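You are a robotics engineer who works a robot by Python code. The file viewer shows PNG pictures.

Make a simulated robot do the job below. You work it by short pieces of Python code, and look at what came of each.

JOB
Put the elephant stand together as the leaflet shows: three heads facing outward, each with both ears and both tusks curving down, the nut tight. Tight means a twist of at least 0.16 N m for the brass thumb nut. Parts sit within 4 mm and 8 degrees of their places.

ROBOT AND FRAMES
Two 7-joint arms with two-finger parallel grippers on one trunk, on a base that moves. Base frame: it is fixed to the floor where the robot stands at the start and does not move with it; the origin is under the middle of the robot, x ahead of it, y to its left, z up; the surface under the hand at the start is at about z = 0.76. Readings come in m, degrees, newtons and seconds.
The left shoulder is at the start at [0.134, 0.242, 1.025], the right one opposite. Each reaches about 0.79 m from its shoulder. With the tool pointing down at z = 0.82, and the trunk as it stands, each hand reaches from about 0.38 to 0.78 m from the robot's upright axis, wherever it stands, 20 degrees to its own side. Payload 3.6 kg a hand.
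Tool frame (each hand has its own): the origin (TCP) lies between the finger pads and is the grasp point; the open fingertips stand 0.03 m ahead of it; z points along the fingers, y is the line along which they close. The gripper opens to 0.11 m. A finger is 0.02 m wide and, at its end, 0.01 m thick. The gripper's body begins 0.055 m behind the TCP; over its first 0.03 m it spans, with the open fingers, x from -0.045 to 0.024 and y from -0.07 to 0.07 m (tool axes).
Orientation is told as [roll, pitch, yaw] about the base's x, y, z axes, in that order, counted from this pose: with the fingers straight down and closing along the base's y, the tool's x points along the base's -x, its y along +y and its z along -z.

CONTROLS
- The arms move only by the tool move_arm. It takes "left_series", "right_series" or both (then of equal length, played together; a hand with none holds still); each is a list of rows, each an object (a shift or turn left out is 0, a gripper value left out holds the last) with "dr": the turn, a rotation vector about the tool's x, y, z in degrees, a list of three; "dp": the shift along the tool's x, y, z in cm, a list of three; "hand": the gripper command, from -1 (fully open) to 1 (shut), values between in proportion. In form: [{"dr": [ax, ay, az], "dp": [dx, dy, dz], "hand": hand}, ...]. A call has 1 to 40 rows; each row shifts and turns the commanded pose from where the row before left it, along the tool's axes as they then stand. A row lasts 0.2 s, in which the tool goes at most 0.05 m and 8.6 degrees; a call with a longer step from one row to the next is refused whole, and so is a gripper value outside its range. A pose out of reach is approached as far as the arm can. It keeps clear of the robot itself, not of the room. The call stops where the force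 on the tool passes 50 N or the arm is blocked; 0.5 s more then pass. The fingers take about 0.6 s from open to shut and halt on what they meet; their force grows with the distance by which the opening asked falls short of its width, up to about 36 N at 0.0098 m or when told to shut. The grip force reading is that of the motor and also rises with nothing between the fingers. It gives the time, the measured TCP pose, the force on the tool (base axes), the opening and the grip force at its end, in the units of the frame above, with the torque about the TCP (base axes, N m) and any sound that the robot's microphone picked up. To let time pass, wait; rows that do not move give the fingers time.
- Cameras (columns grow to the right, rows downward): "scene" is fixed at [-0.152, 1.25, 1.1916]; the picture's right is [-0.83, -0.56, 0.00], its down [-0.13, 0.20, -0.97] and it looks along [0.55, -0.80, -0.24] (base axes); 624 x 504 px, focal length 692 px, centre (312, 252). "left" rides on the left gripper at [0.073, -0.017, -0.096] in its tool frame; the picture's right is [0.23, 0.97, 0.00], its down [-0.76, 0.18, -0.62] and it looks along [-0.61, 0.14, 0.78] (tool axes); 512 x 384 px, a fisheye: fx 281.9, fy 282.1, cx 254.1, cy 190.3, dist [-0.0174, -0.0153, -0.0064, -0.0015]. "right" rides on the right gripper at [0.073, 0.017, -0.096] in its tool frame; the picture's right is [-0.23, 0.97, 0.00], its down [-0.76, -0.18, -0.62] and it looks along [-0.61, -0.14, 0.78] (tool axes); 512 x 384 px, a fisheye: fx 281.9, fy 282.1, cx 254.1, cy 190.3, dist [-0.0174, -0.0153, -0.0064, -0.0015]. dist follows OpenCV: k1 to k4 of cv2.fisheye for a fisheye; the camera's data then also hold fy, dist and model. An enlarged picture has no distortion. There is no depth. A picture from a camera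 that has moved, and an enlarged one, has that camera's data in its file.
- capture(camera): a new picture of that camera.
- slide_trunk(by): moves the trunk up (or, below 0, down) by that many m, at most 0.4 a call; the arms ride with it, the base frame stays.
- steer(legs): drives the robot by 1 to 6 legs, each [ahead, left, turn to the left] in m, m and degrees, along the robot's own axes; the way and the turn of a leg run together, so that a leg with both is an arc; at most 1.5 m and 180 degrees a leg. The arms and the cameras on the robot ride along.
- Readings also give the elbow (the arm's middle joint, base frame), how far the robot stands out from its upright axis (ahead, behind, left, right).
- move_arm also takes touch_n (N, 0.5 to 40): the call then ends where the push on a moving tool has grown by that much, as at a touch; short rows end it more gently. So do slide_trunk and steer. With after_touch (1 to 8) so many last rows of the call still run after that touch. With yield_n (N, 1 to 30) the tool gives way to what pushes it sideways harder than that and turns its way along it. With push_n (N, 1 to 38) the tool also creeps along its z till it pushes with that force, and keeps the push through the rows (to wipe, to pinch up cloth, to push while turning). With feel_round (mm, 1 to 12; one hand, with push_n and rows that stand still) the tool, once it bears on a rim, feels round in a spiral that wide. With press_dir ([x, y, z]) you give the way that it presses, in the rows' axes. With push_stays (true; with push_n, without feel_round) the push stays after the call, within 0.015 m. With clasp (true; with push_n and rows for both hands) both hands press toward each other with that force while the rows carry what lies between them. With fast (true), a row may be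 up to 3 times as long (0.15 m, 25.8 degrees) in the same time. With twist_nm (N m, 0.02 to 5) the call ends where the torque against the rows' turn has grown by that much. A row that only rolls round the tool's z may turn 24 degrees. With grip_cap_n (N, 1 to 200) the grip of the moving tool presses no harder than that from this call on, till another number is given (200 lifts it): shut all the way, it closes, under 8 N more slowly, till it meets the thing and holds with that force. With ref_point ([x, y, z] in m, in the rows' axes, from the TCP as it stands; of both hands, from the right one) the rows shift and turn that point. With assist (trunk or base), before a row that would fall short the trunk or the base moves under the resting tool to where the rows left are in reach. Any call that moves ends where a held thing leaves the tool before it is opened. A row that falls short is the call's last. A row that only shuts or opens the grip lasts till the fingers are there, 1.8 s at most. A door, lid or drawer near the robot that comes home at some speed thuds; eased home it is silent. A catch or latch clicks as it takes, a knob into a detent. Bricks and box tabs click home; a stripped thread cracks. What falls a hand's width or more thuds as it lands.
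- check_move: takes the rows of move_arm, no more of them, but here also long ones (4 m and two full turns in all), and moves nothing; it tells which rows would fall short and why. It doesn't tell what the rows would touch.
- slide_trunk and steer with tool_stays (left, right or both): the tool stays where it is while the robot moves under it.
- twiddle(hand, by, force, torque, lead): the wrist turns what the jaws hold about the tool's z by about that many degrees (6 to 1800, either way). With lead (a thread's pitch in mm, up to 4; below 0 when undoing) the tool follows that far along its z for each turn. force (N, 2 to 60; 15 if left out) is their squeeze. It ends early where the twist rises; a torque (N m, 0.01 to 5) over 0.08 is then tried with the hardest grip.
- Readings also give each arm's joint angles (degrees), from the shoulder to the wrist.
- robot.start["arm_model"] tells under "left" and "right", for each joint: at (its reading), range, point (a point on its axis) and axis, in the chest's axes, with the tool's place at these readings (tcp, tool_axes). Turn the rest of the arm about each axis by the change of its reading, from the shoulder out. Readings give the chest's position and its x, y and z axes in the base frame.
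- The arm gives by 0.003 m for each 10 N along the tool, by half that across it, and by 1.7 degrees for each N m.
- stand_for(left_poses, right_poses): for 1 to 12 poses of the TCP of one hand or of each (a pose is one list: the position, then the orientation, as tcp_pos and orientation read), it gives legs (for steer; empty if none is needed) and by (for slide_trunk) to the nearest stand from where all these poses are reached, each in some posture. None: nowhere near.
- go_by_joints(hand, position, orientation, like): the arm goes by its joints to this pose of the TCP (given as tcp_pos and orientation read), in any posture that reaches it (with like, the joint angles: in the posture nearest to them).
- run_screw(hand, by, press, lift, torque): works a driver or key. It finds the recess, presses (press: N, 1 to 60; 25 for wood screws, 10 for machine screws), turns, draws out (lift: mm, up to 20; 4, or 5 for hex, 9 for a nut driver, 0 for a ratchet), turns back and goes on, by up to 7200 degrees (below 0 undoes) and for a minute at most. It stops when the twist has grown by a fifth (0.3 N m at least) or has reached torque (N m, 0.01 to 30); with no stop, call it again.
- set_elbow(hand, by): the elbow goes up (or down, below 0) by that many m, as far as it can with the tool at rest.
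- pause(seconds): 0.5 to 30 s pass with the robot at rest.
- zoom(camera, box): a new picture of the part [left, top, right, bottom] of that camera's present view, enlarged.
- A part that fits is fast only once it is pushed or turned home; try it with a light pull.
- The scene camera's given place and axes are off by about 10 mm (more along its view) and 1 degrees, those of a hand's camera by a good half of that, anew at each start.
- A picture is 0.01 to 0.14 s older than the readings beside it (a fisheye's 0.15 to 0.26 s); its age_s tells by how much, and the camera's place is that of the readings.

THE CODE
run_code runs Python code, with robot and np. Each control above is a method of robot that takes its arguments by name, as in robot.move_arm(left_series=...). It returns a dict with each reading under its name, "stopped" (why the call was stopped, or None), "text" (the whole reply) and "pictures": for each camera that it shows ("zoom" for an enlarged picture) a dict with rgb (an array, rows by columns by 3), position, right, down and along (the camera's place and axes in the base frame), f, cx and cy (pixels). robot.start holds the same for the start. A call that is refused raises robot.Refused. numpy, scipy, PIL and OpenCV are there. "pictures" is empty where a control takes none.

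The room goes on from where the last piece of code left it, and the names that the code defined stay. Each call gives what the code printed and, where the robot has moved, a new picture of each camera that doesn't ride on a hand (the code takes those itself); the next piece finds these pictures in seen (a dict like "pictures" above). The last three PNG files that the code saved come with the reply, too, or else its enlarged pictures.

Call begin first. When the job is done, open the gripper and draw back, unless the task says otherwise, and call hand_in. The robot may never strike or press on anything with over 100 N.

Request:
begin()

```text
The code runs in /workdir/runs/start0.
clock: 0.0
left_tcp_pos: [0.3297, 0.1148, 1.0095]
left_orientation: [0.0, 0.0, -0.1]
left_wrist_force: [-0.5, -0.3, -0.7]
left_wrist_torque: [0.0, 0.04, 0.02]
left_gripper_width: 0.1102
left_grasp_force: 0.0
left_joint angles: [151.8, 36.8, -91.3, 133.7, 163.8, -102.0, 126.2]
left_elbow: [0.3268, 0.4044, 1.2094]
right_tcp_pos: [0.3806, -0.1582, 1.0155]
right_orientation: [-0.1, 0.0, 0.0]
right_wrist_force: [-0.2, -0.9, -0.5]
right_wrist_torque: [-0.04, 0.0, -0.02]
right_gripper_width: 0.11
right_grasp_force: 0.0
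right_joint angles: [133.3, 43.9, -77.0, 128.0, -101.7, 126.7, -135.3]
right_elbow: [0.354, -0.4364, 1.1339]
trunk travel left (down, up): [-0.145, 0.618]
robot x, y, heading: [-0.0006, 0.0037, 0.0]
stands out: [0.441, 0.27, 0.465, 0.505]
chest position: [0.1151, -0.0004, 1.0317]
chest axes: [[0.9475, 0.0, -0.3198], [0.0, 1.0, 0.0], [0.3198, 0.0, 0.9475]]
at 0 s; pictures: scene
```

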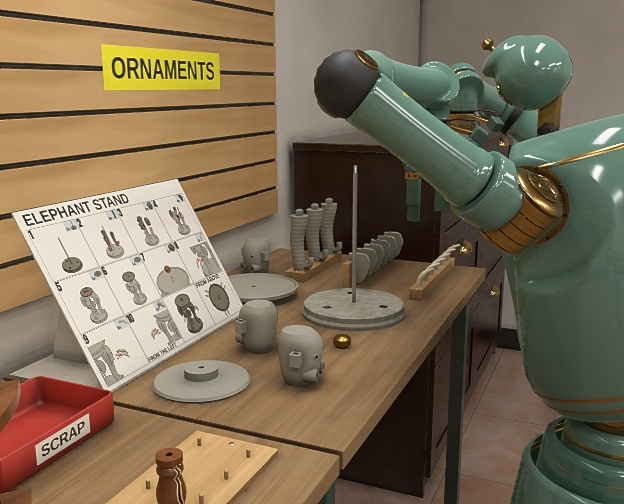

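```python
from PIL import Image
def save(p,name,scale=1):
    im=Image.fromarray(np.asarray(p['rgb']).astype(np.uint8))
    if scale!=1: im=im.resize((int(im.width*scale),int(im.height*scale)),Image.LANCZOS)
    im.save(name)
r=robot.zoom(camera='scene',box=[0,170,250,400]); save(r['pictures']['zoom'],'z.png')
print({k:v for k,v in r['pictures']['zoom'].items() if k!='rgb'}, r['pictures']['zoom']['rgb'].shape)
for c in ['left','right']:
    r=robot.capture(camera=c); save(r['pictures'][c],c+'.png',1.5)
    print({k:v for k,v in r['pictures'][c].items() if k!='rgb'})
print(robot.start.keys())
print(robot.start['arm_model'])
```

```text
{'position': array([-0.152 ,  1.25  ,  1.1916]), 'right': array([-0.8279, -0.5608,  0.    ]), 'down': array([-0.1323,  0.1953, -0.9718]), 'along': array([ 0.545 , -0.8046, -0.2359]), 'f': 1517.2, 'cx': 683.7, 'cy': 179.7, 'age_s': 0.039} (504, 624, 3)
{'position': array([0.2566, 0.0991, 1.1055]), 'right': array([-0.2284,  0.9736, -0.0024]), 'down': array([0.7621, 0.1803, 0.6219]), 'along': array([ 0.6059,  0.1402, -0.7831]), 'f': 281.9, 'cx': 254.1, 'cy': 190.3, 'fy': 282.1, 'dist': array([-0.0174, -0.0153, -0.0064, -0.0015]), 'model': 'fisheye', 'age_s': 0.228}
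{'position': array([ 0.3078, -0.1428,  1.1124]), 'right': array([ 2.285e-01,  9.736e-01, -8.000e-04]), 'down': array([ 0.7622, -0.1784,  0.6223]), 'along': array([ 0.6057, -0.1428, -0.7828]), 'f': 281.9, 'cx': 254.1, 'cy': 190.3, 'fy': 282.1, 'dist': array([-0.0174, -0.0153, -0.0064, -0.0015]), 'model': 'fisheye', 'age_s': 0.24}
dict_keys(['stopped', 'text', 'clock', 'left_tcp_pos', 'left_orientation', 'left_wrist_force', 'left_wrist_torque', 'left_gripper_width', 'left_grasp_force', 'left_joint angles', 'left_elbow', 'right_tcp_pos', 'right_orientation', 'right_wrist_force', 'right_wrist_torque', 'right_gripper_width', 'right_grasp_force', 'right_joint angles', 'right_elbow', 'trunk travel left (down, up)', 'robot x, y, heading', 'stands out', 'chest position', 'chest axes', 'pictures', 'arm_model'])
{'left': {'at': [151.79, 36.75, -91.29, 133.73, 163.82, -101.96, 126.2], 'range': [[-66.0, 170.0], [-23.0, 147.0], [-147.0, 147.0], [2.0, 144.0], [-164.0, 164.0], [-164.0, 164.0], [-172.0, 172.0]], 'point': [[0.0193, 0.1737, 0.0001], [0.0193, 0.2417, 0.0001], [0.0547, 0.2977, 0.0662], [0.1461, 0.4051, 0.2355], [0.1562, 0.3101, 0.2503], [0.1478, 0.1157, 0.2278], [0.1654, 0.1157, 0.1757]], 'axis': [[0.0, -1.0, 0.0], [-0.8815, 0.0, 0.4721], [-0.3783, -0.5983, -0.7063], [0.875, 0.018, -0.4838], [0.0431, 0.9925, 0.1148], [-0.8225, 0.5107, 0.2504], [-0.3198, -0.0002, 0.9475]], 'slides': [False, False, False, False, False, False, False], 'tcp': [0.2085, 0.1157, 0.0478], 'tool_axes': [[-0.9475, -0.0008, -0.3198], [-0.0008, 1.0, 0.0], [0.3198, 0.0002, -0.9475]]}, 'right': {'at': [133.33, 43.85, -76.99, 127.97, -101.69, 126.73, -135.29], 'range': [[-66.0, 170.0], [-23.0, 147.0], [-147.0, 147.0], [2.0, 144.0], [-164.0, 164.0], [-164.0, 164.0], [-172.0, 172.0]], 'point': [[0.0193, -0.1737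, 0.0001], [0.0193, -0.2417, 0.0001], [0.0683, -0.3065, 0.0465], [0.1927, -0.4373, 0.1729], [0.2054, -0.3503, 0.213], [0.1942, -0.1584, 0.2502], [0.2117, -0.1584, 0.1981]], 'axis': [[0.0, -1.0, 0.0], [0.6866, 0.0, -0.727], [0.5243, -0.6928, 0.4952], [-0.7824, -0.1623, 0.6013], [-0.0576, 0.9802, 0.1897], [-0.4174, 0.6152, -0.6688], [0.3197, -0.0001, -0.9475]], 'slides': [False, False, False, False, False, False, False], 'tcp': [0.2549, -0.1584, 0.0701], 'tool_axes': [[-0.9475, -0.0001, -0.3197], [-0.0001, 1.0, -0.0002], [0.3197, -0.0001, -0.9475]]}}
at 0 s; pictures: z.png, left.png, right.png
```

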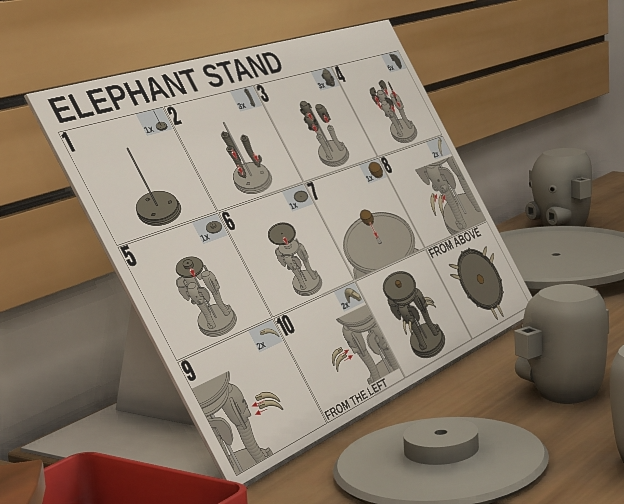

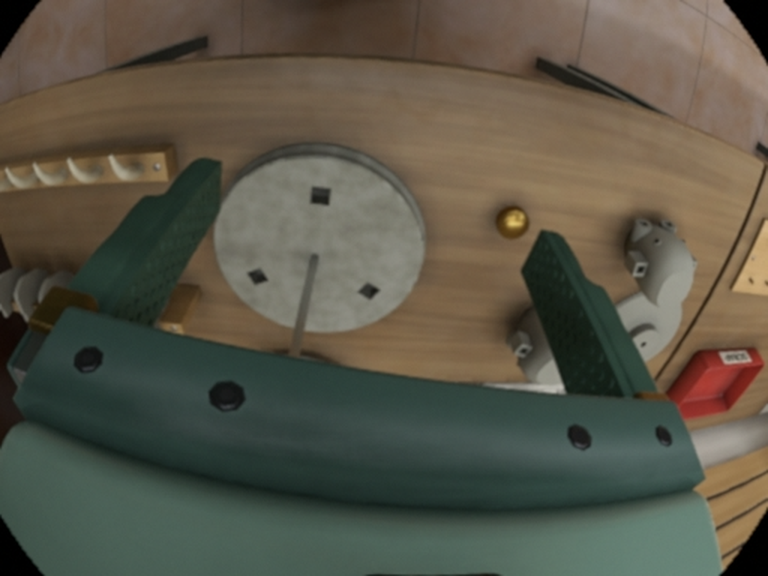

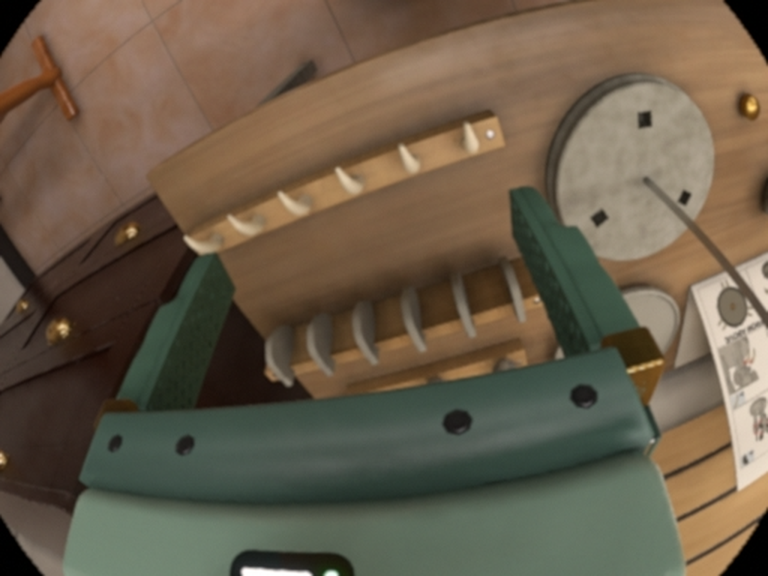

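```python
def zoom(cam,box,name=None,scale=1):
    r=robot.zoom(camera=cam,box=box); p=r['pictures']['zoom']
    if name: save(p,name,scale)
    return p
zoom('scene',[20,205,130,295],'a.png',1.6)
zoom('scene',[100,185,210,275],'b.png',1.6)
zoom('scene',[45,265,155,355],'c.png',1.6)
```

```text
at 0 s; pictures: a.png, b.png, c.png
```

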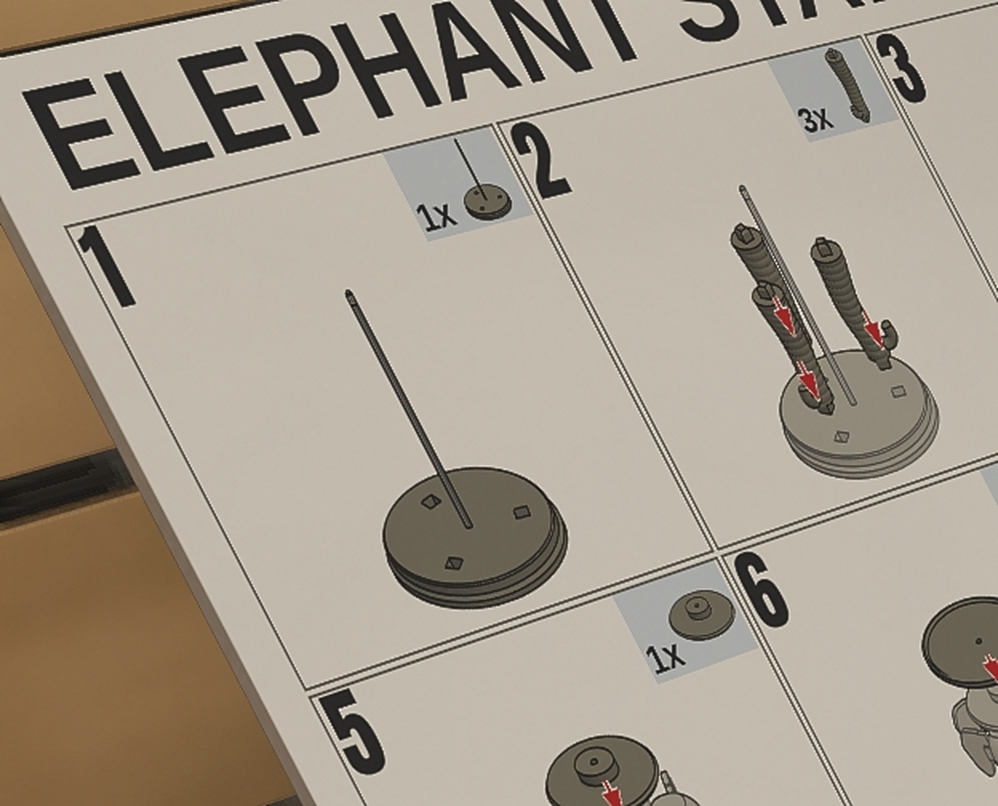

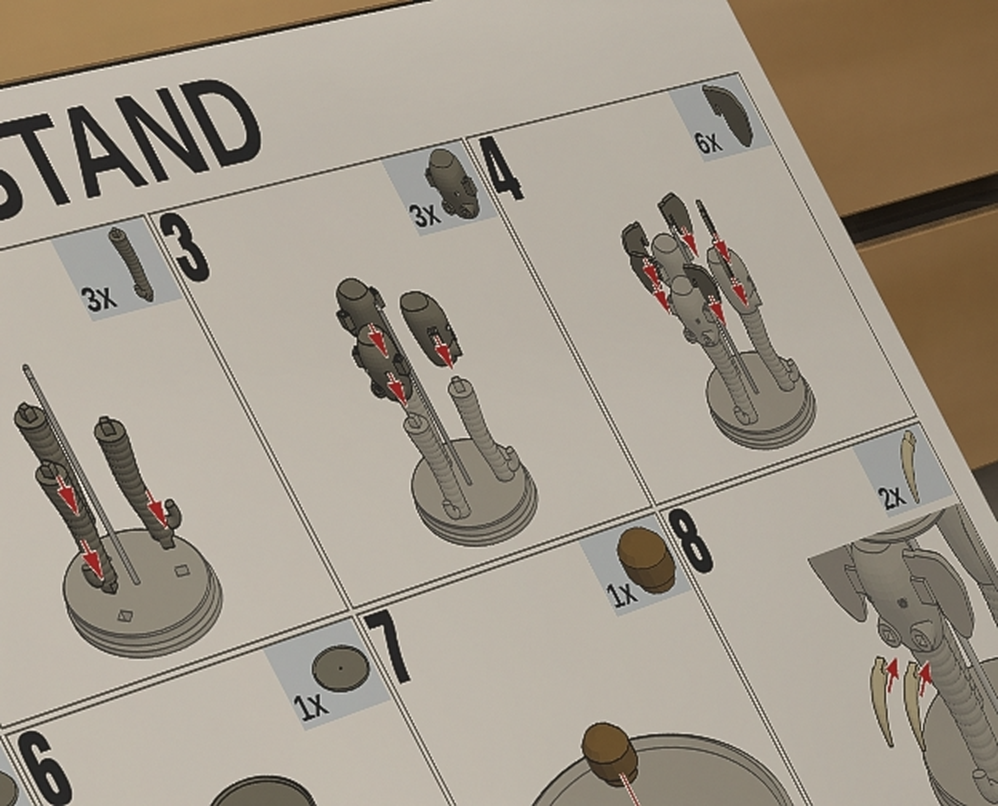

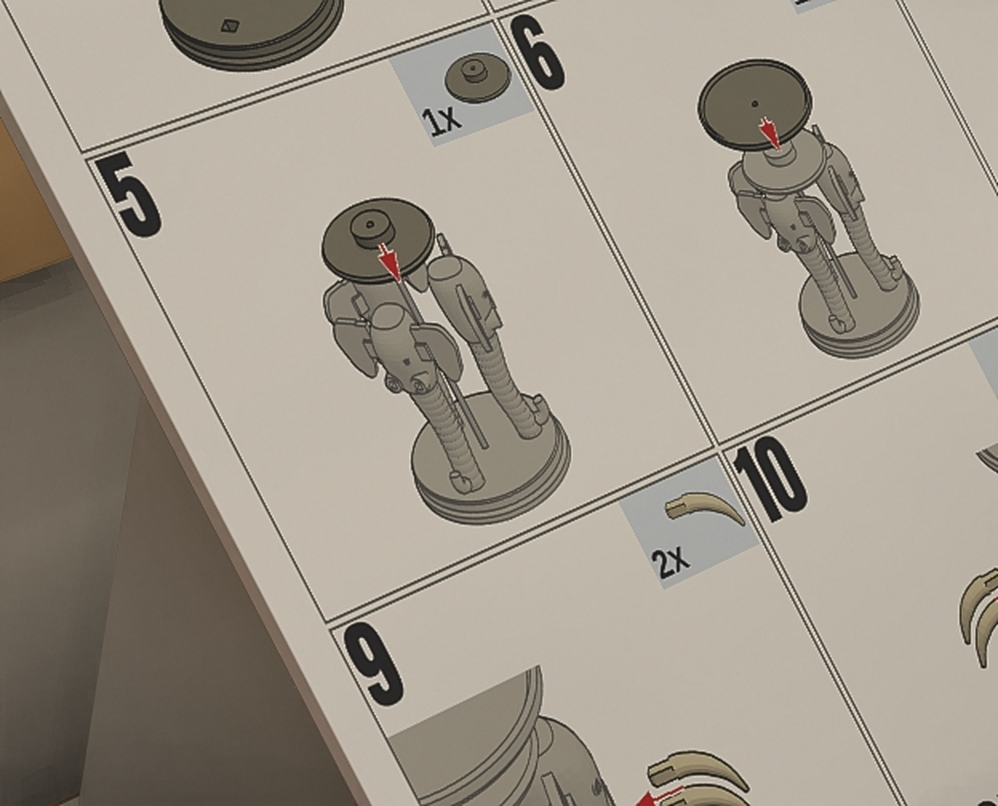

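```python
zoom('scene',[130,240,240,330],'a.png',1.6)
zoom('scene',[75,305,185,395],'b.png',1.6)
zoom('scene',[145,270,249,354],'c.png',1.6)
```

```text
at 0 s; pictures: a.png, b.png, c.png
```

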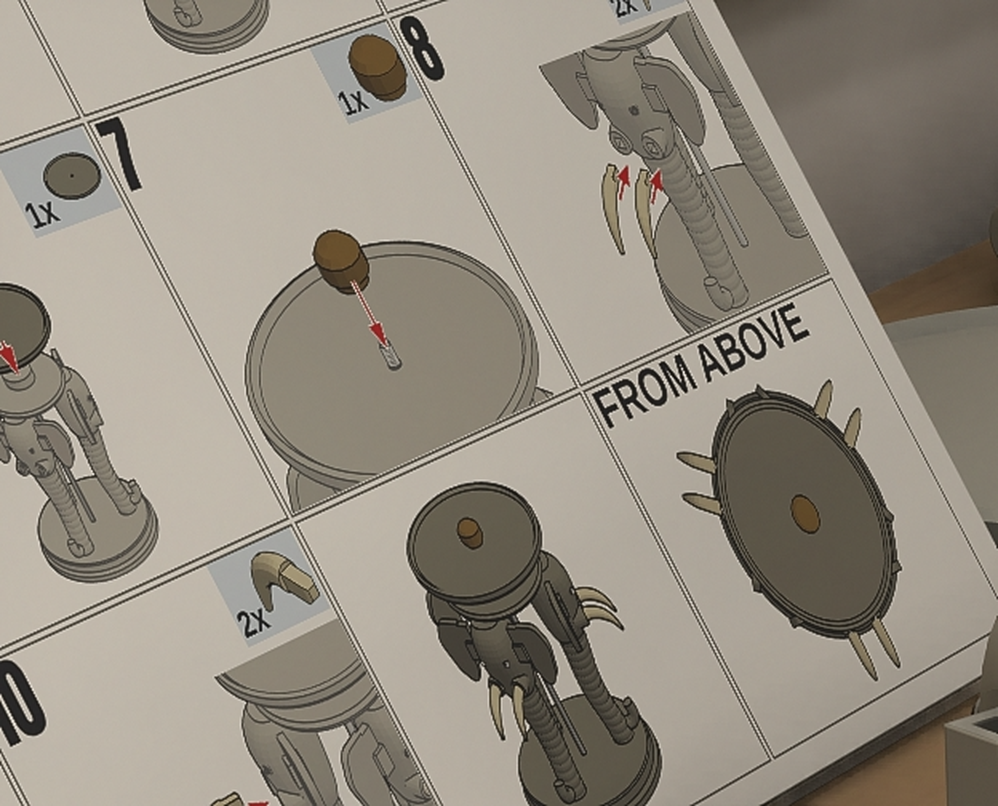

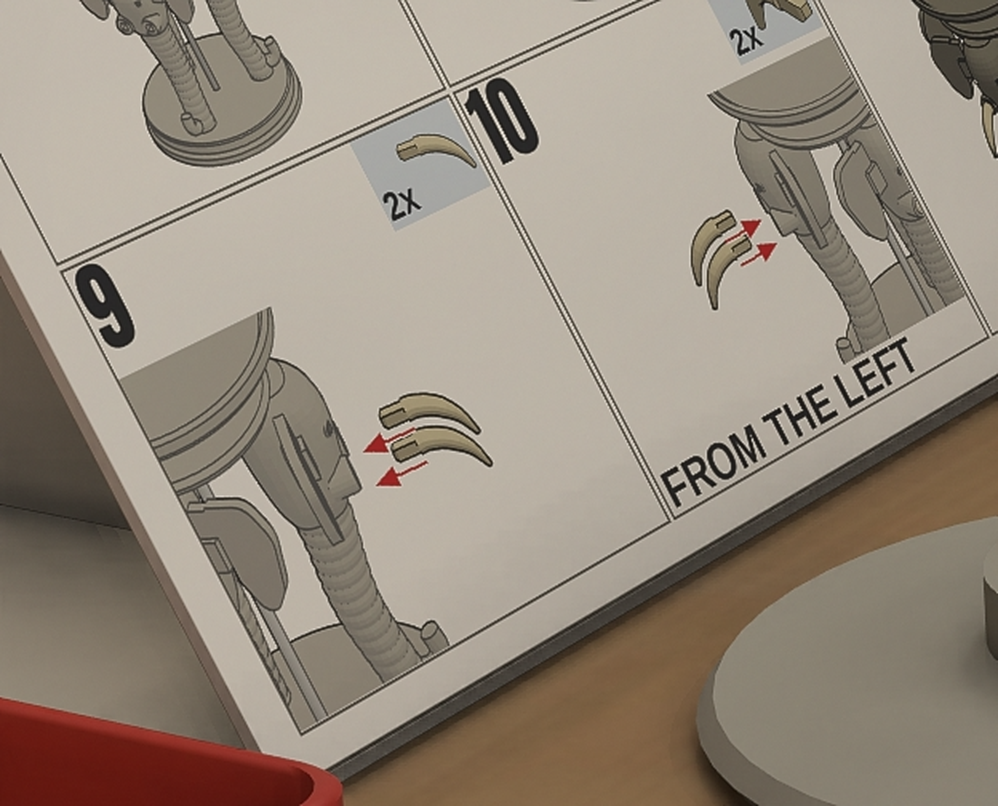

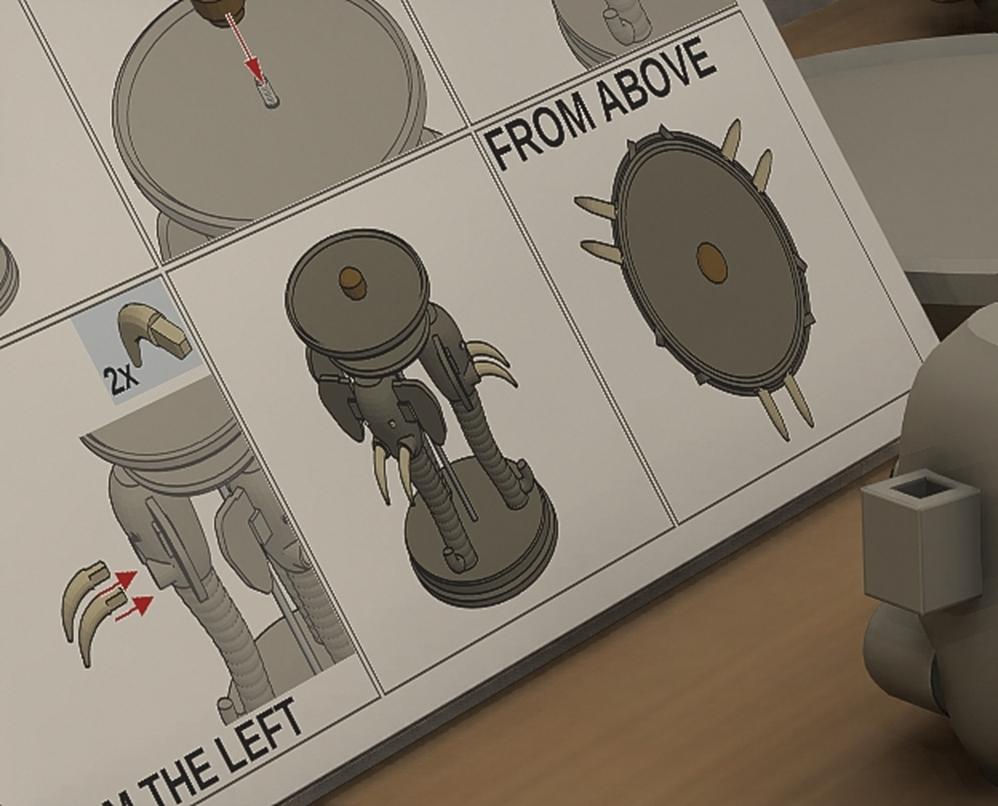

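```python
zoom('scene',[220,280,360,400],'a.png',1.6)
zoom('scene',[230,185,370,300],'b.png',1.6)
zoom('scene',[340,205,490,330],'c.png',1.6)
```

```text
at 0 s; pictures: a.png, b.png, c.png
```

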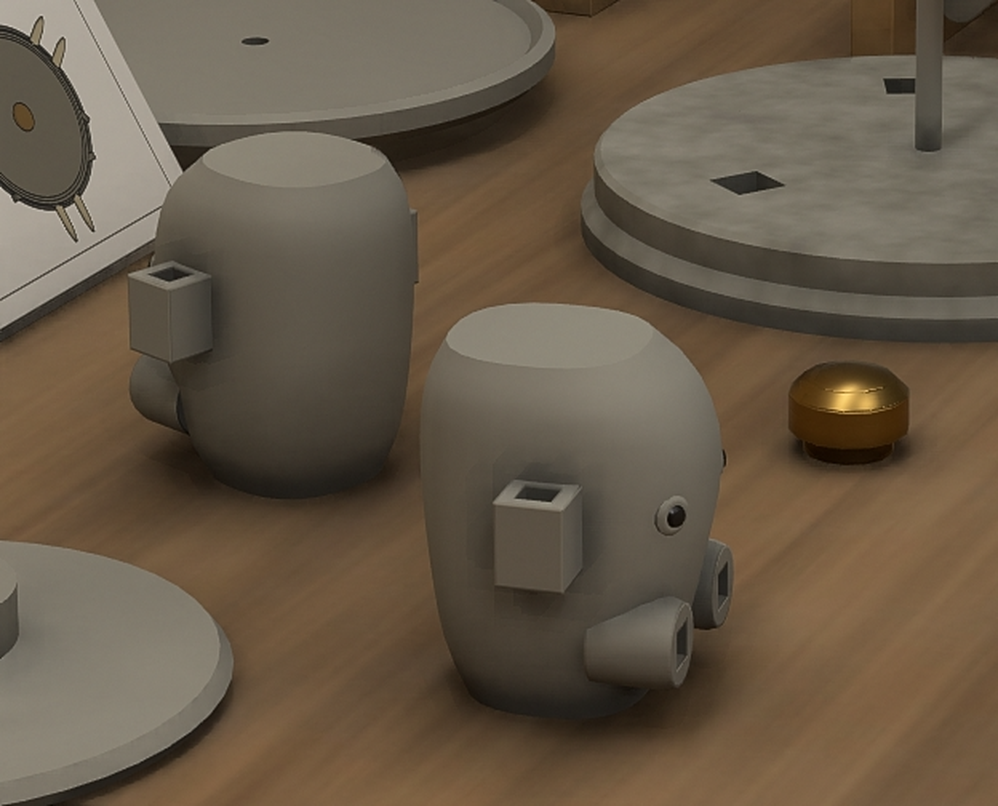

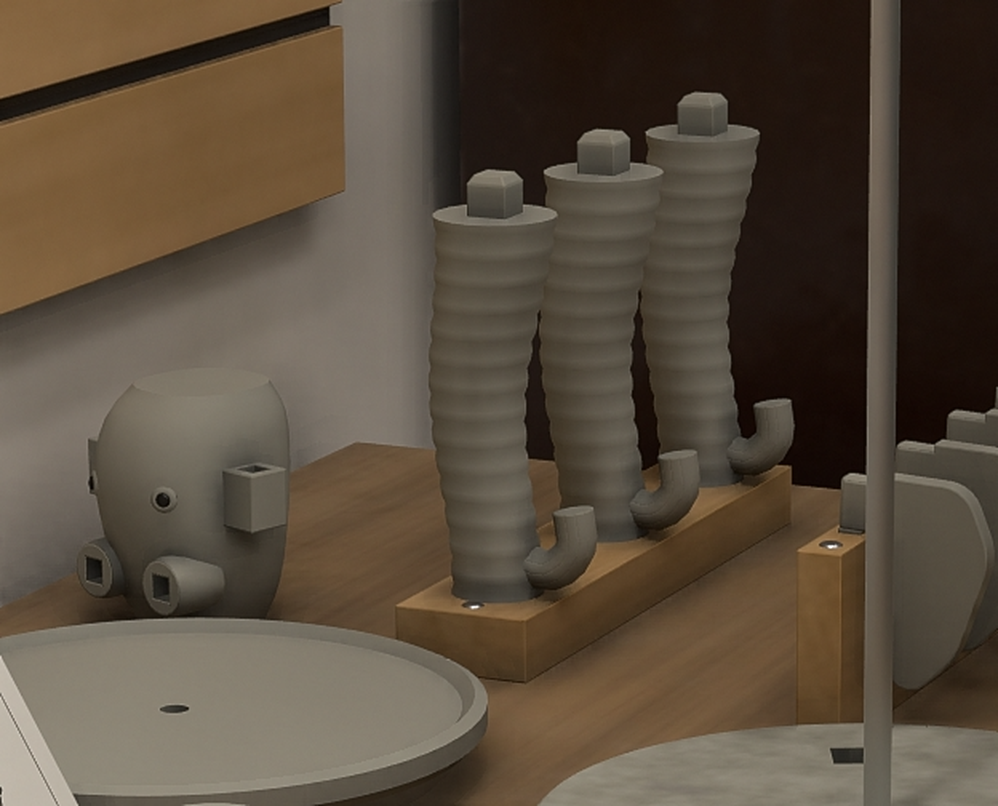

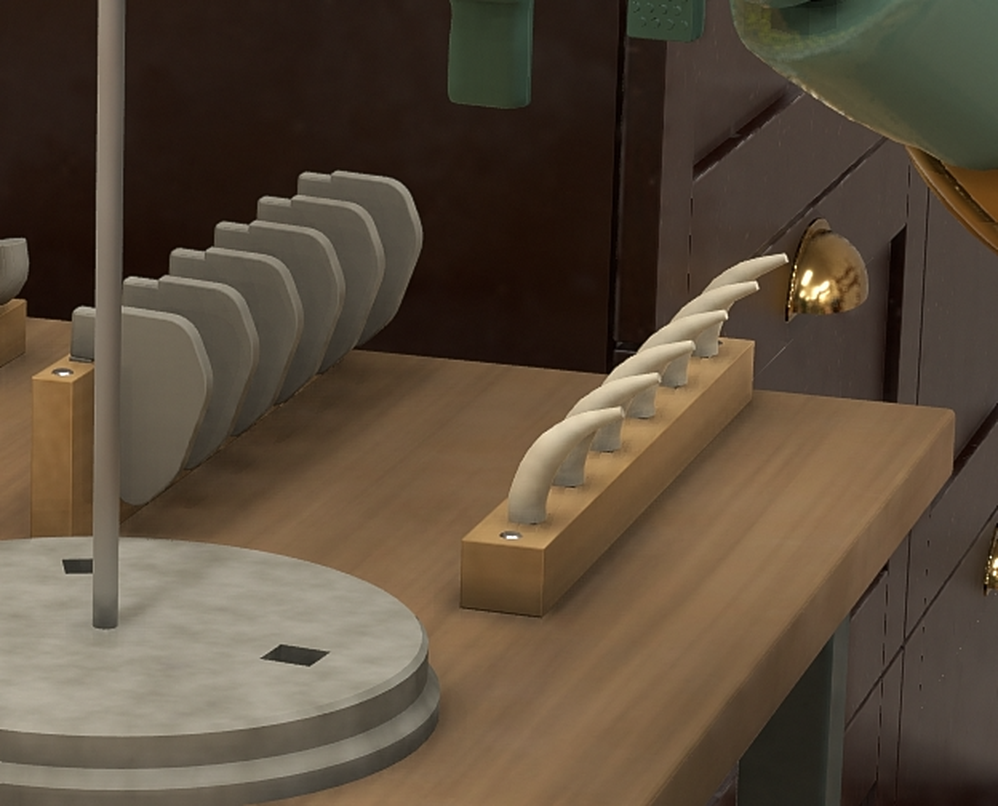

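```python
lib = r'''
import numpy as np, cv2, time, pickle
from PIL import Image, ImageDraw
from scipy.spatial.transform import Rotation as Rot
from scipy.optimize import least_squares
np.set_printoptions(precision=4,suppress=True,linewidth=160)
R0=np.diag([-1.,1.,-1.])
def rpy2R(o): return Rot.from_euler('xyz',o,degrees=True).as_matrix()@R0
def R2rpy(R): return Rot.from_matrix(R@R0).as_euler('xyz',degrees=True)
def Rz(a): return Rot.from_euler('z',a,degrees=True).as_matrix()
def Ry(a): return Rot.from_euler('y',a,degrees=True).as_matrix()
def Rx(a): return Rot.from_euler('x',a,degrees=True).as_matrix()
def unit(v): v=np.asarray(v,float); return v/np.linalg.norm(v)
def A(*a): return np.array(a,float)
def camR(p):
    M=np.stack([p['right'],p['down'],p['along']],1)
    u,s,vt=np.linalg.svd(M); return u@vt
def pix2cam(p,uv):
    uv=np.asarray(uv,float)
    if p.get('model')=='fisheye':
        x=(uv[...,0]-p['cx'])/p['f']; y=(uv[...,1]-p['cy'])/p['fy']
        td=np.hypot(x,y); k=p['dist']; t=td.copy()
        for i in range(20):
            t=td/(1+k[0]*t**2+k[1]*t**4+k[2]*t**6+k[3]*t**8)
        s=np.sin(t)/np.maximum(td,1e-9)
        return np.stack([x*s,y*s,np.cos(t)],-1)
    d=np.stack([(uv[...,0]-p['cx'])/p['f'],(uv[...,1]-p['cy'])/p.get('fy',p['f']),np.ones(uv.shape[:-1])],-1)
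    return d/np.linalg.norm(d,axis=-1,keepdims=True)
def cam2pix(p,c):
    c=np.asarray(c,float)
    if p.get('model')=='fisheye':
        r=np.hypot(c[...,0],c[...,1]); t=np.arctan2(r,c[...,2]); k=p['dist']
        td=t*(1+k[0]*t**2+k[1]*t**4+k[2]*t**6+k[3]*t**8)
        s=td/np.maximum(r,1e-12)
        return np.stack([p['cx']+p['f']*c[...,0]*s,p['cy']+p['fy']*c[...,1]*s],-1)
    return np.stack([p['cx']+p['f']*c[...,0]/c[...,2],p['cy']+p.get('fy',p['f'])*c[...,1]/c[...,2]],-1)
def ray(p,uv): return np.asarray(p['position'],float), pix2cam(p,uv)@camR(p).T
def proj(p,X): return cam2pix(p,(np.asarray(X,float)-p['position'])@camR(p))
def onz(p,uv,z):
    o,d=ray(p,uv); t=(z-o[2])/d[...,2]; return o+d*np.asarray(t)[...,None]
def tri(obs):
    M=np.zeros((3,3)); b=np.zeros(3); rs=[]
    for p,uv in obs:
        o,d=ray(p,uv); P=np.eye(3)-np.outer(d,d); M+=P; b+=P@o; rs.append((o,P))
    X=np.linalg.solve(M,b)
    return X,np.array([np.linalg.norm(P@(X-o)) for o,P in rs])
'''
open('lib1.py','w').write(lib); exec(lib)
S0=robot.start['pictures']['scene']
L0=robot.capture(camera='left')['pictures']['left']; Rr0=robot.capture(camera='right')['pictures']['right']
print('rodbase',tri([(L0,A(315,256)/1.5),(Rr0,A(646,180)/1.5),(S0,A(353.5,301.5))]))
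print('hole0',tri([(L0,A(320,196)/1.5),(Rr0,A(644,119)/1.5),(S0,A(384,306.7))]))
print('nut',tri([(L0,A(512,222)/1.5),(Rr0,A(749,105)/1.5),(S0,A(342,340))]))
for n,uv in dict(headA=(302,380),headB=(259,349),headC=(257,272),cap=(201,383),tray=(262,292),leg1=(301,278),leg3=(334,260),earrack=(349,285),tusk1=(416,298),tusk6=(452,266),leafL=(110,392),leafR=(240,308)).items():
    print(n,onz(S0,A(*uv),0.76))
o,d=ray(S0,A(356,166)); X=tri([(L0,A(315,256)/1.5),(Rr0,A(646,180)/1.5)])[0]
t=((X[:2]-o[:2])@d[:2])/(d[:2]@d[:2]); print('rodtop',o+t*d, X)
p=zoom('left',[130,80,300,230],'a.png',1.6); print({k:v for k,v in p.items() if k!='rgb'},p['rgb'].shape)
p=zoom('right',[160,50,360,200],'b.png',1.6); 
p=zoom('right',[170,150,380,280],'c.png',1.6); 
```

```text
rodbase (array([0.5148, 0.0936, 0.7578]), array([0.0104, 0.0056, 0.0149]))
hole0 (array([0.4463, 0.0879, 0.7587]), array([0.0104, 0.0062, 0.0161]))
nut (array([0.4319, 0.2744, 0.7492]), array([0.0077, 0.0066, 0.0142]))
headA [0.4011 0.4602 0.76  ]
headB [0.5323 0.3981 0.76  ]
headC [0.8404 0.0165 0.76  ]
cap [0.5191 0.5531 0.76  ]
tray [0.7305 0.1374 0.76  ]
leg1 [0.7245 0.0009 0.76  ]
leg3 [ 0.7512 -0.1824  0.76  ]
earrack [ 0.6042 -0.0121  0.76  ]
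tusk1 [ 0.4396 -0.0081  0.76  ]
tusk6 [ 0.4812 -0.2938  0.76  ]
leafL [0.6064 0.6496 0.76  ]
leafR [0.6994 0.2475 0.76  ]
rodtop [0.5243 0.101  1.0385] [0.503  0.0885 0.7631]
{'position': array([0.2566, 0.0991, 1.1055]), 'right': array([-0.2284,  0.9736, -0.0024]), 'down': array([0.7621, 0.1803, 0.6219]), 'along': array([ 0.6059,  0.1402, -0.7831]), 'f': 754.3, 'cx': 380.4, 'cy': 367.2, 'age_s': 0.228} (512, 512, 3)
at 0 s; pictures: a.png, b.png, c.png
```

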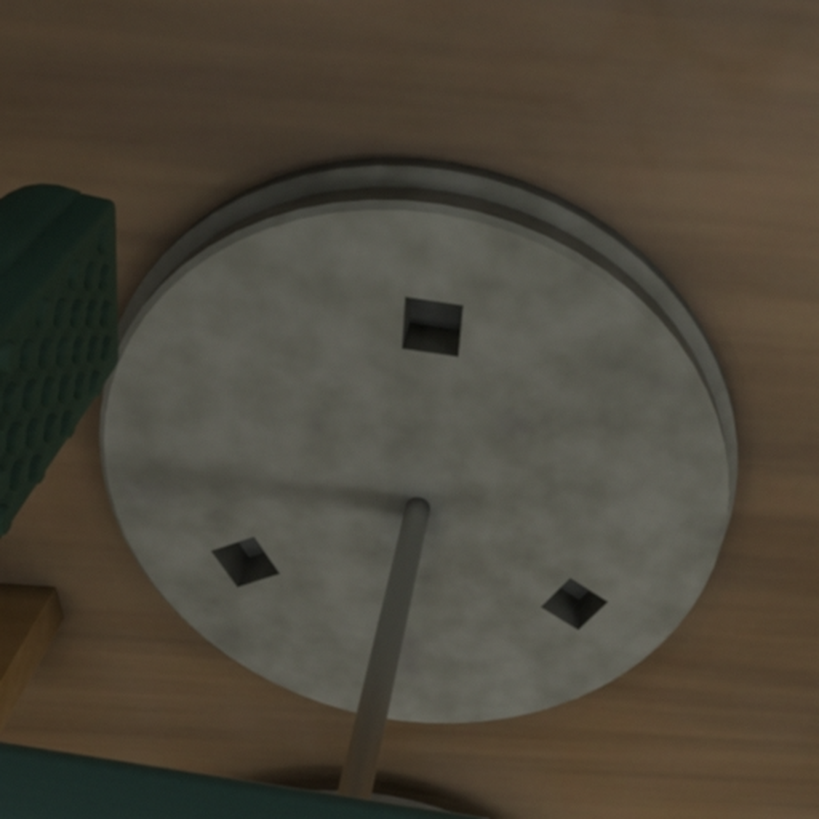

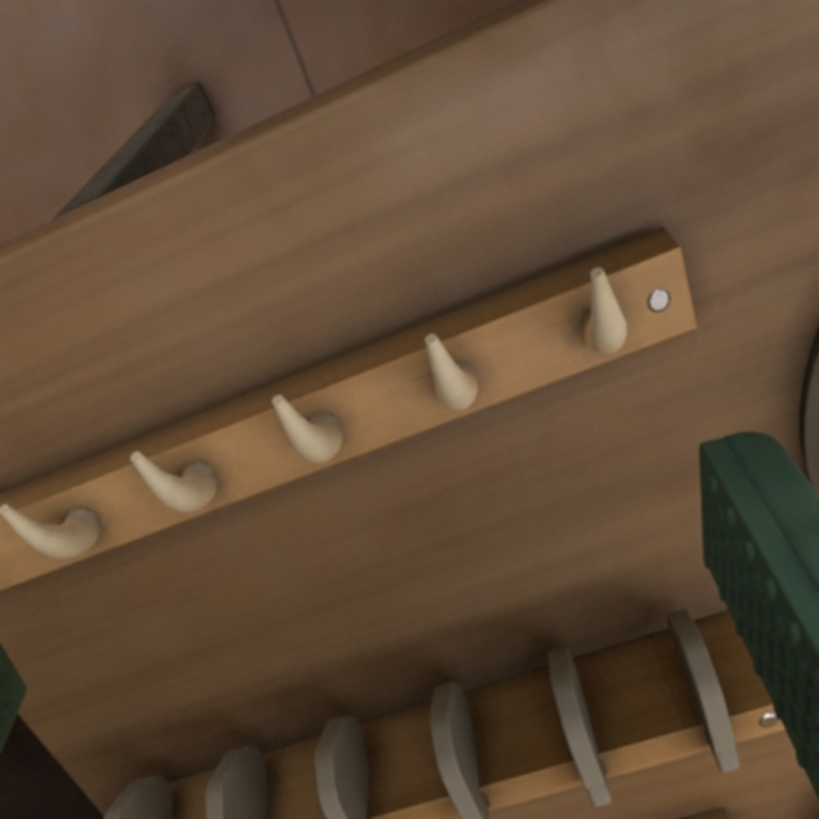

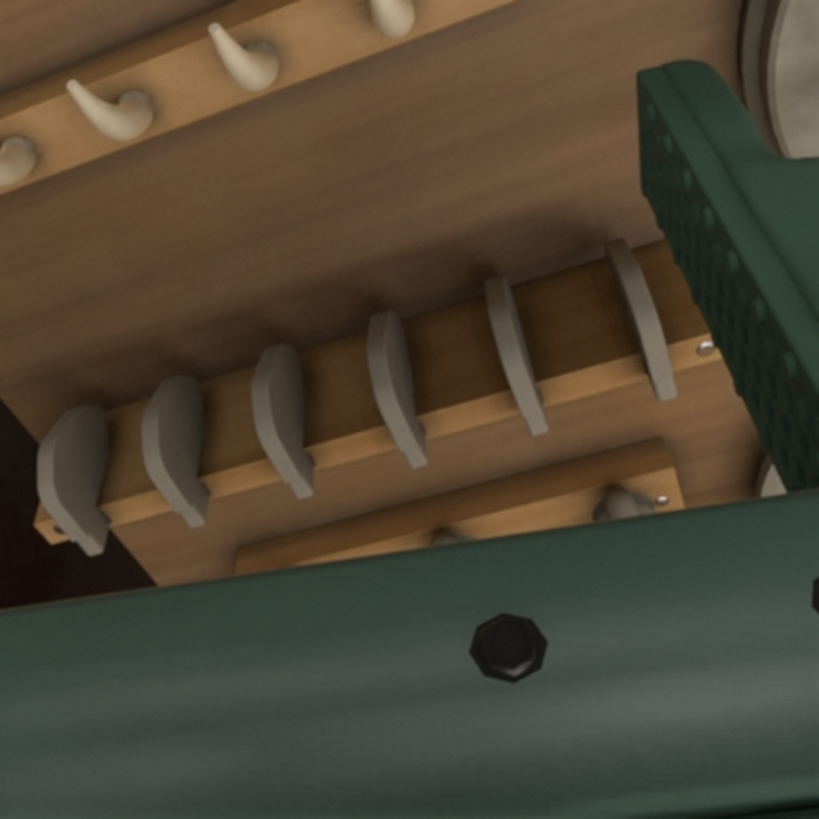

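```python
lib = r'''
ST={'r':None}
LOG=[]
def upd(r):
    ST['r']=r; return r
def pose(h):
    r=ST['r']; return np.array(r[h+'_tcp_pos'],float), rpy2R(r[h+'_orientation'])
def brief(h,r=None):
    r=r or ST['r']
    print(h,'pos',np.array(r[h+'_tcp_pos']),'rpy',r[h+'_orientation'],'F',r[h+'_wrist_force'],'T',r[h+'_wrist_torque'],'w',r[h+'_gripper_width'],'g',r[h+'_grasp_force'],'stop',r['stopped'])
def arm(h,r=None):
    r=r or ST['r']; print(h,'q',r[h+'_joint angles'],'elbow',r[h+'_elbow'],'chest',r['chest position'])
def mkrows(p0,Ra,p1,Rb,step=0.025,astep=6.0,ease=True,nmin=1,rv=None):
    if rv is None: rv=Rot.from_matrix(Ra.T@Rb).as_rotvec()
    ang=np.degrees(np.linalg.norm(rv)); dist=np.linalg.norm(p1-p0)
    n=max(nmin,int(np.ceil(dist/step)),int(np.ceil(ang/astep)),1)
    w=np.ones(n)
    if ease and n>=3: w=np.r_[0.35,0.7,np.ones(n-2),0.7,0.35]
    s=np.r_[0,np.cumsum(w)/w.sum()]
    rows=[]
    for i in range(len(w)):
        Ri=Ra@Rot.from_rotvec(rv*s[i]).as_matrix(); ds=s[i+1]-s[i]
        rows.append({'dp':[float(x) for x in Ri.T@(p1-p0)*ds*100],'dr':[float(x) for x in np.degrees(rv)*ds]})
    return rows
def send(h,rows,**kw):
    r=None
    for i in range(0,len(rows),40):
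        r=upd(robot.move_arm(**{h+'_series':rows[i:i+40]},**kw))
        if r['stopped']: print('STOPPED',r['stopped']); break
    return r
'''
open('lib2.py','w').write(lib); exec(lib)
upd(robot.pause(seconds=0.5))
print(ST['r']['text'])
for i in range(3):
    p=robot.capture(camera='right'); print(repr(p['pictures']['right']['position']), p.keys() if i==0 else '', p.get('right_tcp_pos'))
p0,Ra=pose('right')
r=send('right',mkrows(p0,Ra,p0+A(0,0,0.05),Ra)); print(r['text']); print(r['pictures'].keys())
p=robot.capture(camera='right'); print(repr(p['pictures']['right']['position']))
r=upd(robot.pause(seconds=0.5)); brief('right')
p=robot.capture(camera='right'); print(repr(p['pictures']['right']['position']))
print(robot.check_move(right_series=[{'dp':[-10,0,0],'dr':[0,0,-120]}])['text'])
```

```text
clock: 0.5
left_tcp_pos: [0.3297, 0.1148, 1.0095]
left_orientation: [0.0, 0.0, 0.0]
left_wrist_force: [0.3, -0.2, 0.0]
left_mean force: [0.22, -0.14, -0.09]
left_wrist_torque: [-0.01, 0.01, 0.0]
left_gripper_width: 0.1102
left_grasp_force: 0.0
left_joint angles: [151.8, 36.7, -91.3, 133.7, 163.8, -102.0, 126.2]
left_elbow: [0.3268, 0.4044, 1.2094]
right_tcp_pos: [0.3805, -0.1582, 1.0155]
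right_orientation: [-0.1, 0.0, 0.0]
right_wrist_force: [0.2, -0.3, -0.6]
right_mean force: [-0.31, -0.32, 0.09]
right_wrist_torque: [0.02, -0.03, -0.03]
right_gripper_width: 0.11
right_grasp_force: 0.2
right_joint angles: [133.3, 43.8, -77.0, 128.0, -101.7, 126.7, -135.3]
right_elbow: [0.354, -0.4364, 1.1339]
trunk travel left (down, up): [-0.145, 0.618]
robot x, y, heading: [-0.0006, 0.0037, 0.0]
stands out: [0.441, 0.27, 0.465, 0.505]
chest position: [0.1151, -0.0004, 1.0317]
chest axes: [[0.9475, 0.0, -0.3198], [0.0, 1.0, 0.0], [0.3198, 0.0, 0.9475]]
array([ 0.3078, -0.1428,  1.1124]) dict_keys(['stopped', 'text', 'taken', 'pictures']) None
array([ 0.3078, -0.1428,  1.1124])  None
array([ 0.3078, -0.1428,  1.1124])  None
clock: 1.8
left_tcp_pos: [0.3295, 0.115, 1.0095]
left_orientation: [0.0, 0.1, -0.1]
left_wrist_force: [0.0, 0.2, 0.5]
left_wrist_torque: [0.01, 0.06, -0.01]
left_gripper_width: 0.1102
left_grasp_force: 0.0
left_joint angles: [151.8, 36.8, -91.3, 133.7, 163.9, -102.0, 126.2]
left_elbow: [0.3268, 0.4044, 1.2094]
right_tcp_pos: [0.3821, -0.1575, 1.0657]
right_orientation: [-0.1, 0.1, 0.0]
right_wrist_force: [0.6, -0.2, 0.5]
right_wrist_torque: [0.02, -0.02, -0.01]
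right_gripper_width: 0.11
right_grasp_force: 0.2
right_joint angles: [140.4, 42.0, -76.8, 120.8, -99.6, 133.0, -141.9]
right_elbow: [0.3418, -0.4278, 1.1619]
right joints allow a turn about the tool's z of: [320.0, -30.0]
trunk travel left (down, up): [-0.145, 0.618]
robot x, y, heading: [-0.0006, 0.0037, 0.0]
stands out: [0.439, 0.27, 0.466, 0.497]
chest position: [0.115, -0.0004, 1.0317]
chest axes: [[0.9475, 0.0, -0.3198], [0.0, 1.0, 0.0], [0.3198, 0.0, 0.9475]]
dict_keys([])
array([ 0.3087, -0.1418,  1.1615])
right pos [ 0.3821 -0.1575  1.0652] rpy [-0.1, 0.1, 0.0] F [-0.4, -0.1, -0.1] T [0.02, 0.0, -0.04] w 0.11 g 0.0 stop None
array([ 0.3086, -0.1417,  1.161 ])
right hand would fall short: row 1 (row 1: joint 7 at its end (1 is at the shoulder); short by 0.075 m and 93.0 degrees; another posture of the arm reaches the last pose; with assist the robot looks for a place from which the rows are in reach)
at 2 s; pictures: scene
```

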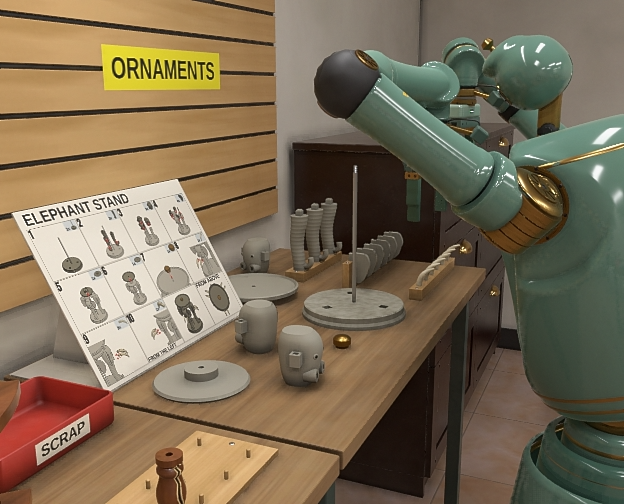

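```python
lib = r'''
AM=robot.start['arm_model']
def chestT(r=None):
    r=r or ST['r']; return np.array(r['chest position'],float), np.array(r['chest axes'],float).T
def fk(h,q,ch=None):
    m=AM[h]; Rc=np.eye(3); t=np.zeros(3); pts=[]; axs=[]
    for i in range(7):
        a=unit(m['axis'][i]); P=np.array(m['point'][i])
        pts.append(Rc@P+t); axs.append(Rc@a)
        Ri=Rot.from_rotvec(a*np.radians(q[i]-m['at'][i])).as_matrix()
        t=t+Rc@(P-Ri@P); Rc=Rc@Ri
    tcp=Rc@np.array(m['tcp'])+t; Rt=Rc@np.array(m['tool_axes']).T
    cp,cR=ch or chestT()
    return cR@tcp+cp, cR@Rt, np.array(pts)@cR.T+cp, np.array(axs)@cR.T
def goto(h,p,R=None,step=0.025,astep=6.0,**kw):
    p0,Ra=pose(h)
    if R is None: R=Ra
    elif np.shape(R)==(3,): R=rpy2R(R)
    rows=mkrows(p0,Ra,np.asarray(p,float),R,step,astep)
    return send(h,rows,**kw)
def chk(h,p,R):
    p0,Ra=pose(h)
    if np.shape(R)==(3,): R=rpy2R(R)
    rows=mkrows(p0,Ra,np.asarray(p,float),R,0.1,20,ease=False)
    return robot.check_move(**{h+'_series':rows})['text']
'''
open('lib3.py','w').write(lib); exec(lib)
for h in ['left','right']:
    t,Rt,pts,axs=fk(h,ST['r'][h+'_joint angles']); print(t,R2rpy(Rt)); print(pts); print(pose(h)[0])
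print(chk('left',[0.42,0.42,1.03],[0,0,0]))
goto('left',[0.42,0.42,1.03],[0,0,0]); brief('left'); arm('left'); print(ST['r']['text'])
zoom('scene',[180,0,480,260],'a.png',1.5)
save(robot.capture(camera='left')['pictures']['left'],'b.png',1.5)
```

```text
[0.328  0.1155 1.0105] [-0.0014  0.0544  0.0963]
[[0.1334 0.1733 1.0256]
 [0.1334 0.2413 1.0256]
 [0.1881 0.2974 1.0769]
 [0.3287 0.4049 1.208 ]
 [0.3431 0.31   1.2189]
 [0.3282 0.1155 1.2005]
 [0.3281 0.1155 1.1455]]
[0.3296 0.115  1.0096]
[ 0.379  -0.158   1.0661] [-0.0189  0.0215  0.0485]
[[ 0.1334 -0.1741  1.0256]
 [ 0.1334 -0.2421  1.0256]
 [ 0.1925 -0.3047  1.0623]
 [ 0.3432 -0.4297  1.1634]
 [ 0.3698 -0.3467  1.2052]
 [ 0.3792 -0.1579  1.2562]
 [ 0.3791 -0.1579  1.2012]]
[ 0.3821 -0.1575  1.0652]
left hand would fall short: row 1, 2, 3, 4 (row 1: joint 5 at its end (1 is at the shoulder); short by 0.066 m and 1.0 degrees; another posture of the arm reaches the last pose; with assist the robot looks for a place from which the rows are in reach)
left pos [0.3339 0.1317 1.01  ] rpy [-0.7, -0.4, 0.4] F [0.0, 0.0, 0.1] T [0.0, -0.03, 0.0] w 0.1102 g 0.1 stop None
left q [152.9, 40.8, -93.4, 134.6, 163.6, -102.5, 123.5] elbow [0.3179, 0.4261, 1.203] chest [0.1146, -0.0002, 1.0321]
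clock: 3.9
left_tcp_pos: [0.3339, 0.1317, 1.01]
left_orientation: [-0.7, -0.4, 0.4]
left_wrist_force: [0.0, 0.0, 0.1]
left_wrist_torque: [0.0, -0.03, 0.0]
left_gripper_width: 0.1102
left_grasp_force: 0.1
left_joint angles: [152.9, 40.8, -93.4, 134.6, 163.6, -102.5, 123.5]
left_elbow: [0.3179, 0.4261, 1.203]
left hand out of reach, approached as far as the arm can: row 2 (row 2: joint 5 at its end (1 is at the shoulder); short by 0.008 m and 1.0 degrees)
right_tcp_pos: [0.3817, -0.1576, 1.0652]
right_orientation: [-0.1, 0.1, 0.0]
right_wrist_force: [0.3, 0.4, -0.6]
right_wrist_torque: [-0.03, 0.0, -0.04]
right_gripper_width: 0.11
right_grasp_force: 0.1
right_joint angles: [140.1, 42.1, -76.9, 121.0, -99.7, 132.7, -141.7]
right_elbow: [0.3405, -0.4289, 1.1645]
left joints allow a turn about the tool's z of: [300.0, -60.0]
trunk travel left (down, up): [-0.145, 0.618]
robot x, y, heading: [-0.0006, 0.0037, 0.0]
stands out: [0.438, 0.27, 0.486, 0.497]
chest position: [0.1146, -0.0002, 1.0321]
chest axes: [[0.9481, 0.0, -0.3179], [0.0, 1.0, 0.0001], [0.3179, -0.0001, 0.9481]]
at 4 s; pictures: scene, a.png, b.png
```

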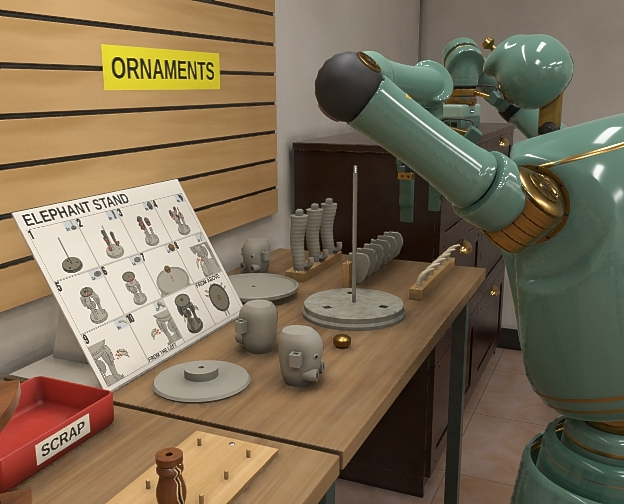

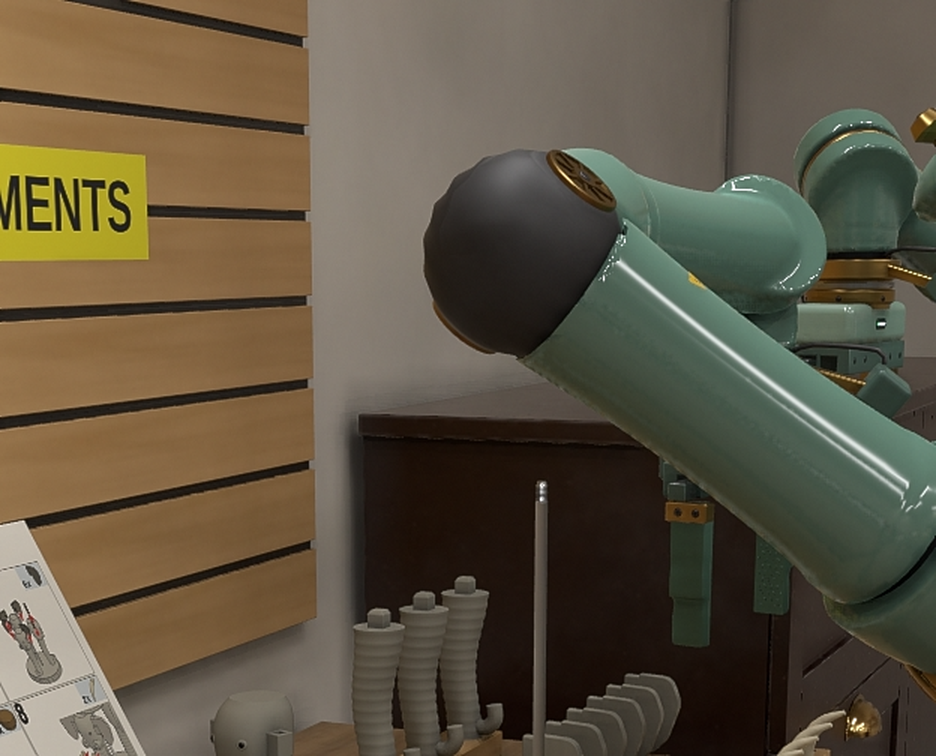

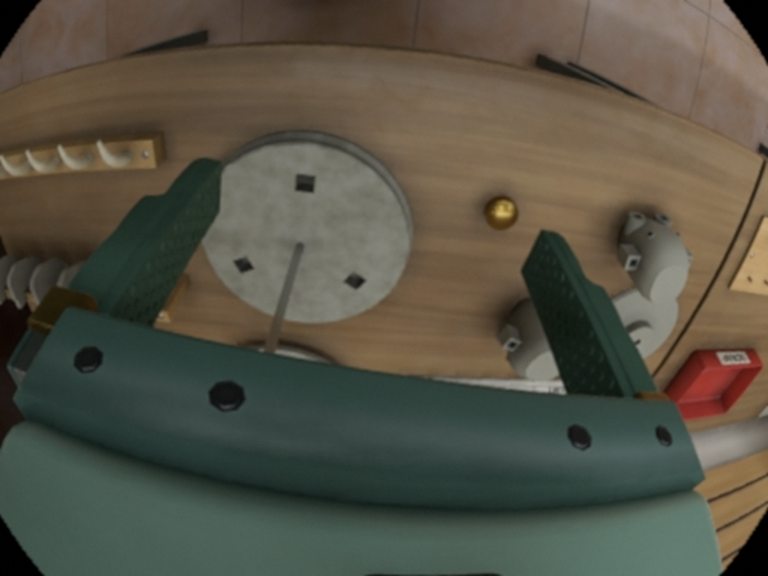

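```python
def send(h,rows,**kw):
    r=None
    for i in range(0,len(rows),40):
        r=upd(robot.move_arm(**{h+'_series':rows[i:i+40]},**kw))
        short=[l for l in r['text'].split('\n') if 'reach' in l or 'short' in l or 'sound' in l or 'heard' in l]
        if short: print('!!',short)
        if r['stopped']: print('STOPPED',r['stopped']); break
        if any('out of reach' in l for l in short): break
    return r
r=upd(robot.slide_trunk(by=0.15)); print(r['text'])
```

```text
clock: 6.4
left_tcp_pos: [0.3358, 0.1321, 1.1594]
left_orientation: [-0.5, -0.5, 0.5]
left_wrist_force: [-0.9, 0.5, -0.3]
left_wrist_torque: [-0.01, 0.02, 0.02]
left_gripper_width: 0.1102
left_grasp_force: 0.0
left_joint angles: [146.6, 38.0, -105.7, 125.3, 158.8, -98.8, 110.2]
left_elbow: [0.2577, 0.4134, 1.3672]
right_tcp_pos: [0.3812, -0.159, 1.2142]
right_orientation: [0.2, 0.1, 0.0]
right_wrist_force: [0.2, 0.6, 0.6]
right_wrist_torque: [0.0, -0.01, 0.01]
right_gripper_width: 0.11
right_grasp_force: 0.1
right_joint angles: [135.0, 40.3, -89.5, 110.9, -100.0, 126.9, -150.6]
right_elbow: [0.2826, -0.4204, 1.327]
trunk travel left (down, up): [-0.295, 0.468]
robot x, y, heading: [-0.0005, 0.0037, 0.0]
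stands out: [0.437, 0.27, 0.48, 0.482]
chest position: [0.0566, -0.0007, 1.1816]
chest axes: [[0.9881, 0.0, -0.1535], [0.0, 1.0, 0.0], [0.1535, 0.0, 0.9881]]
at 6 s; pictures: scene
```

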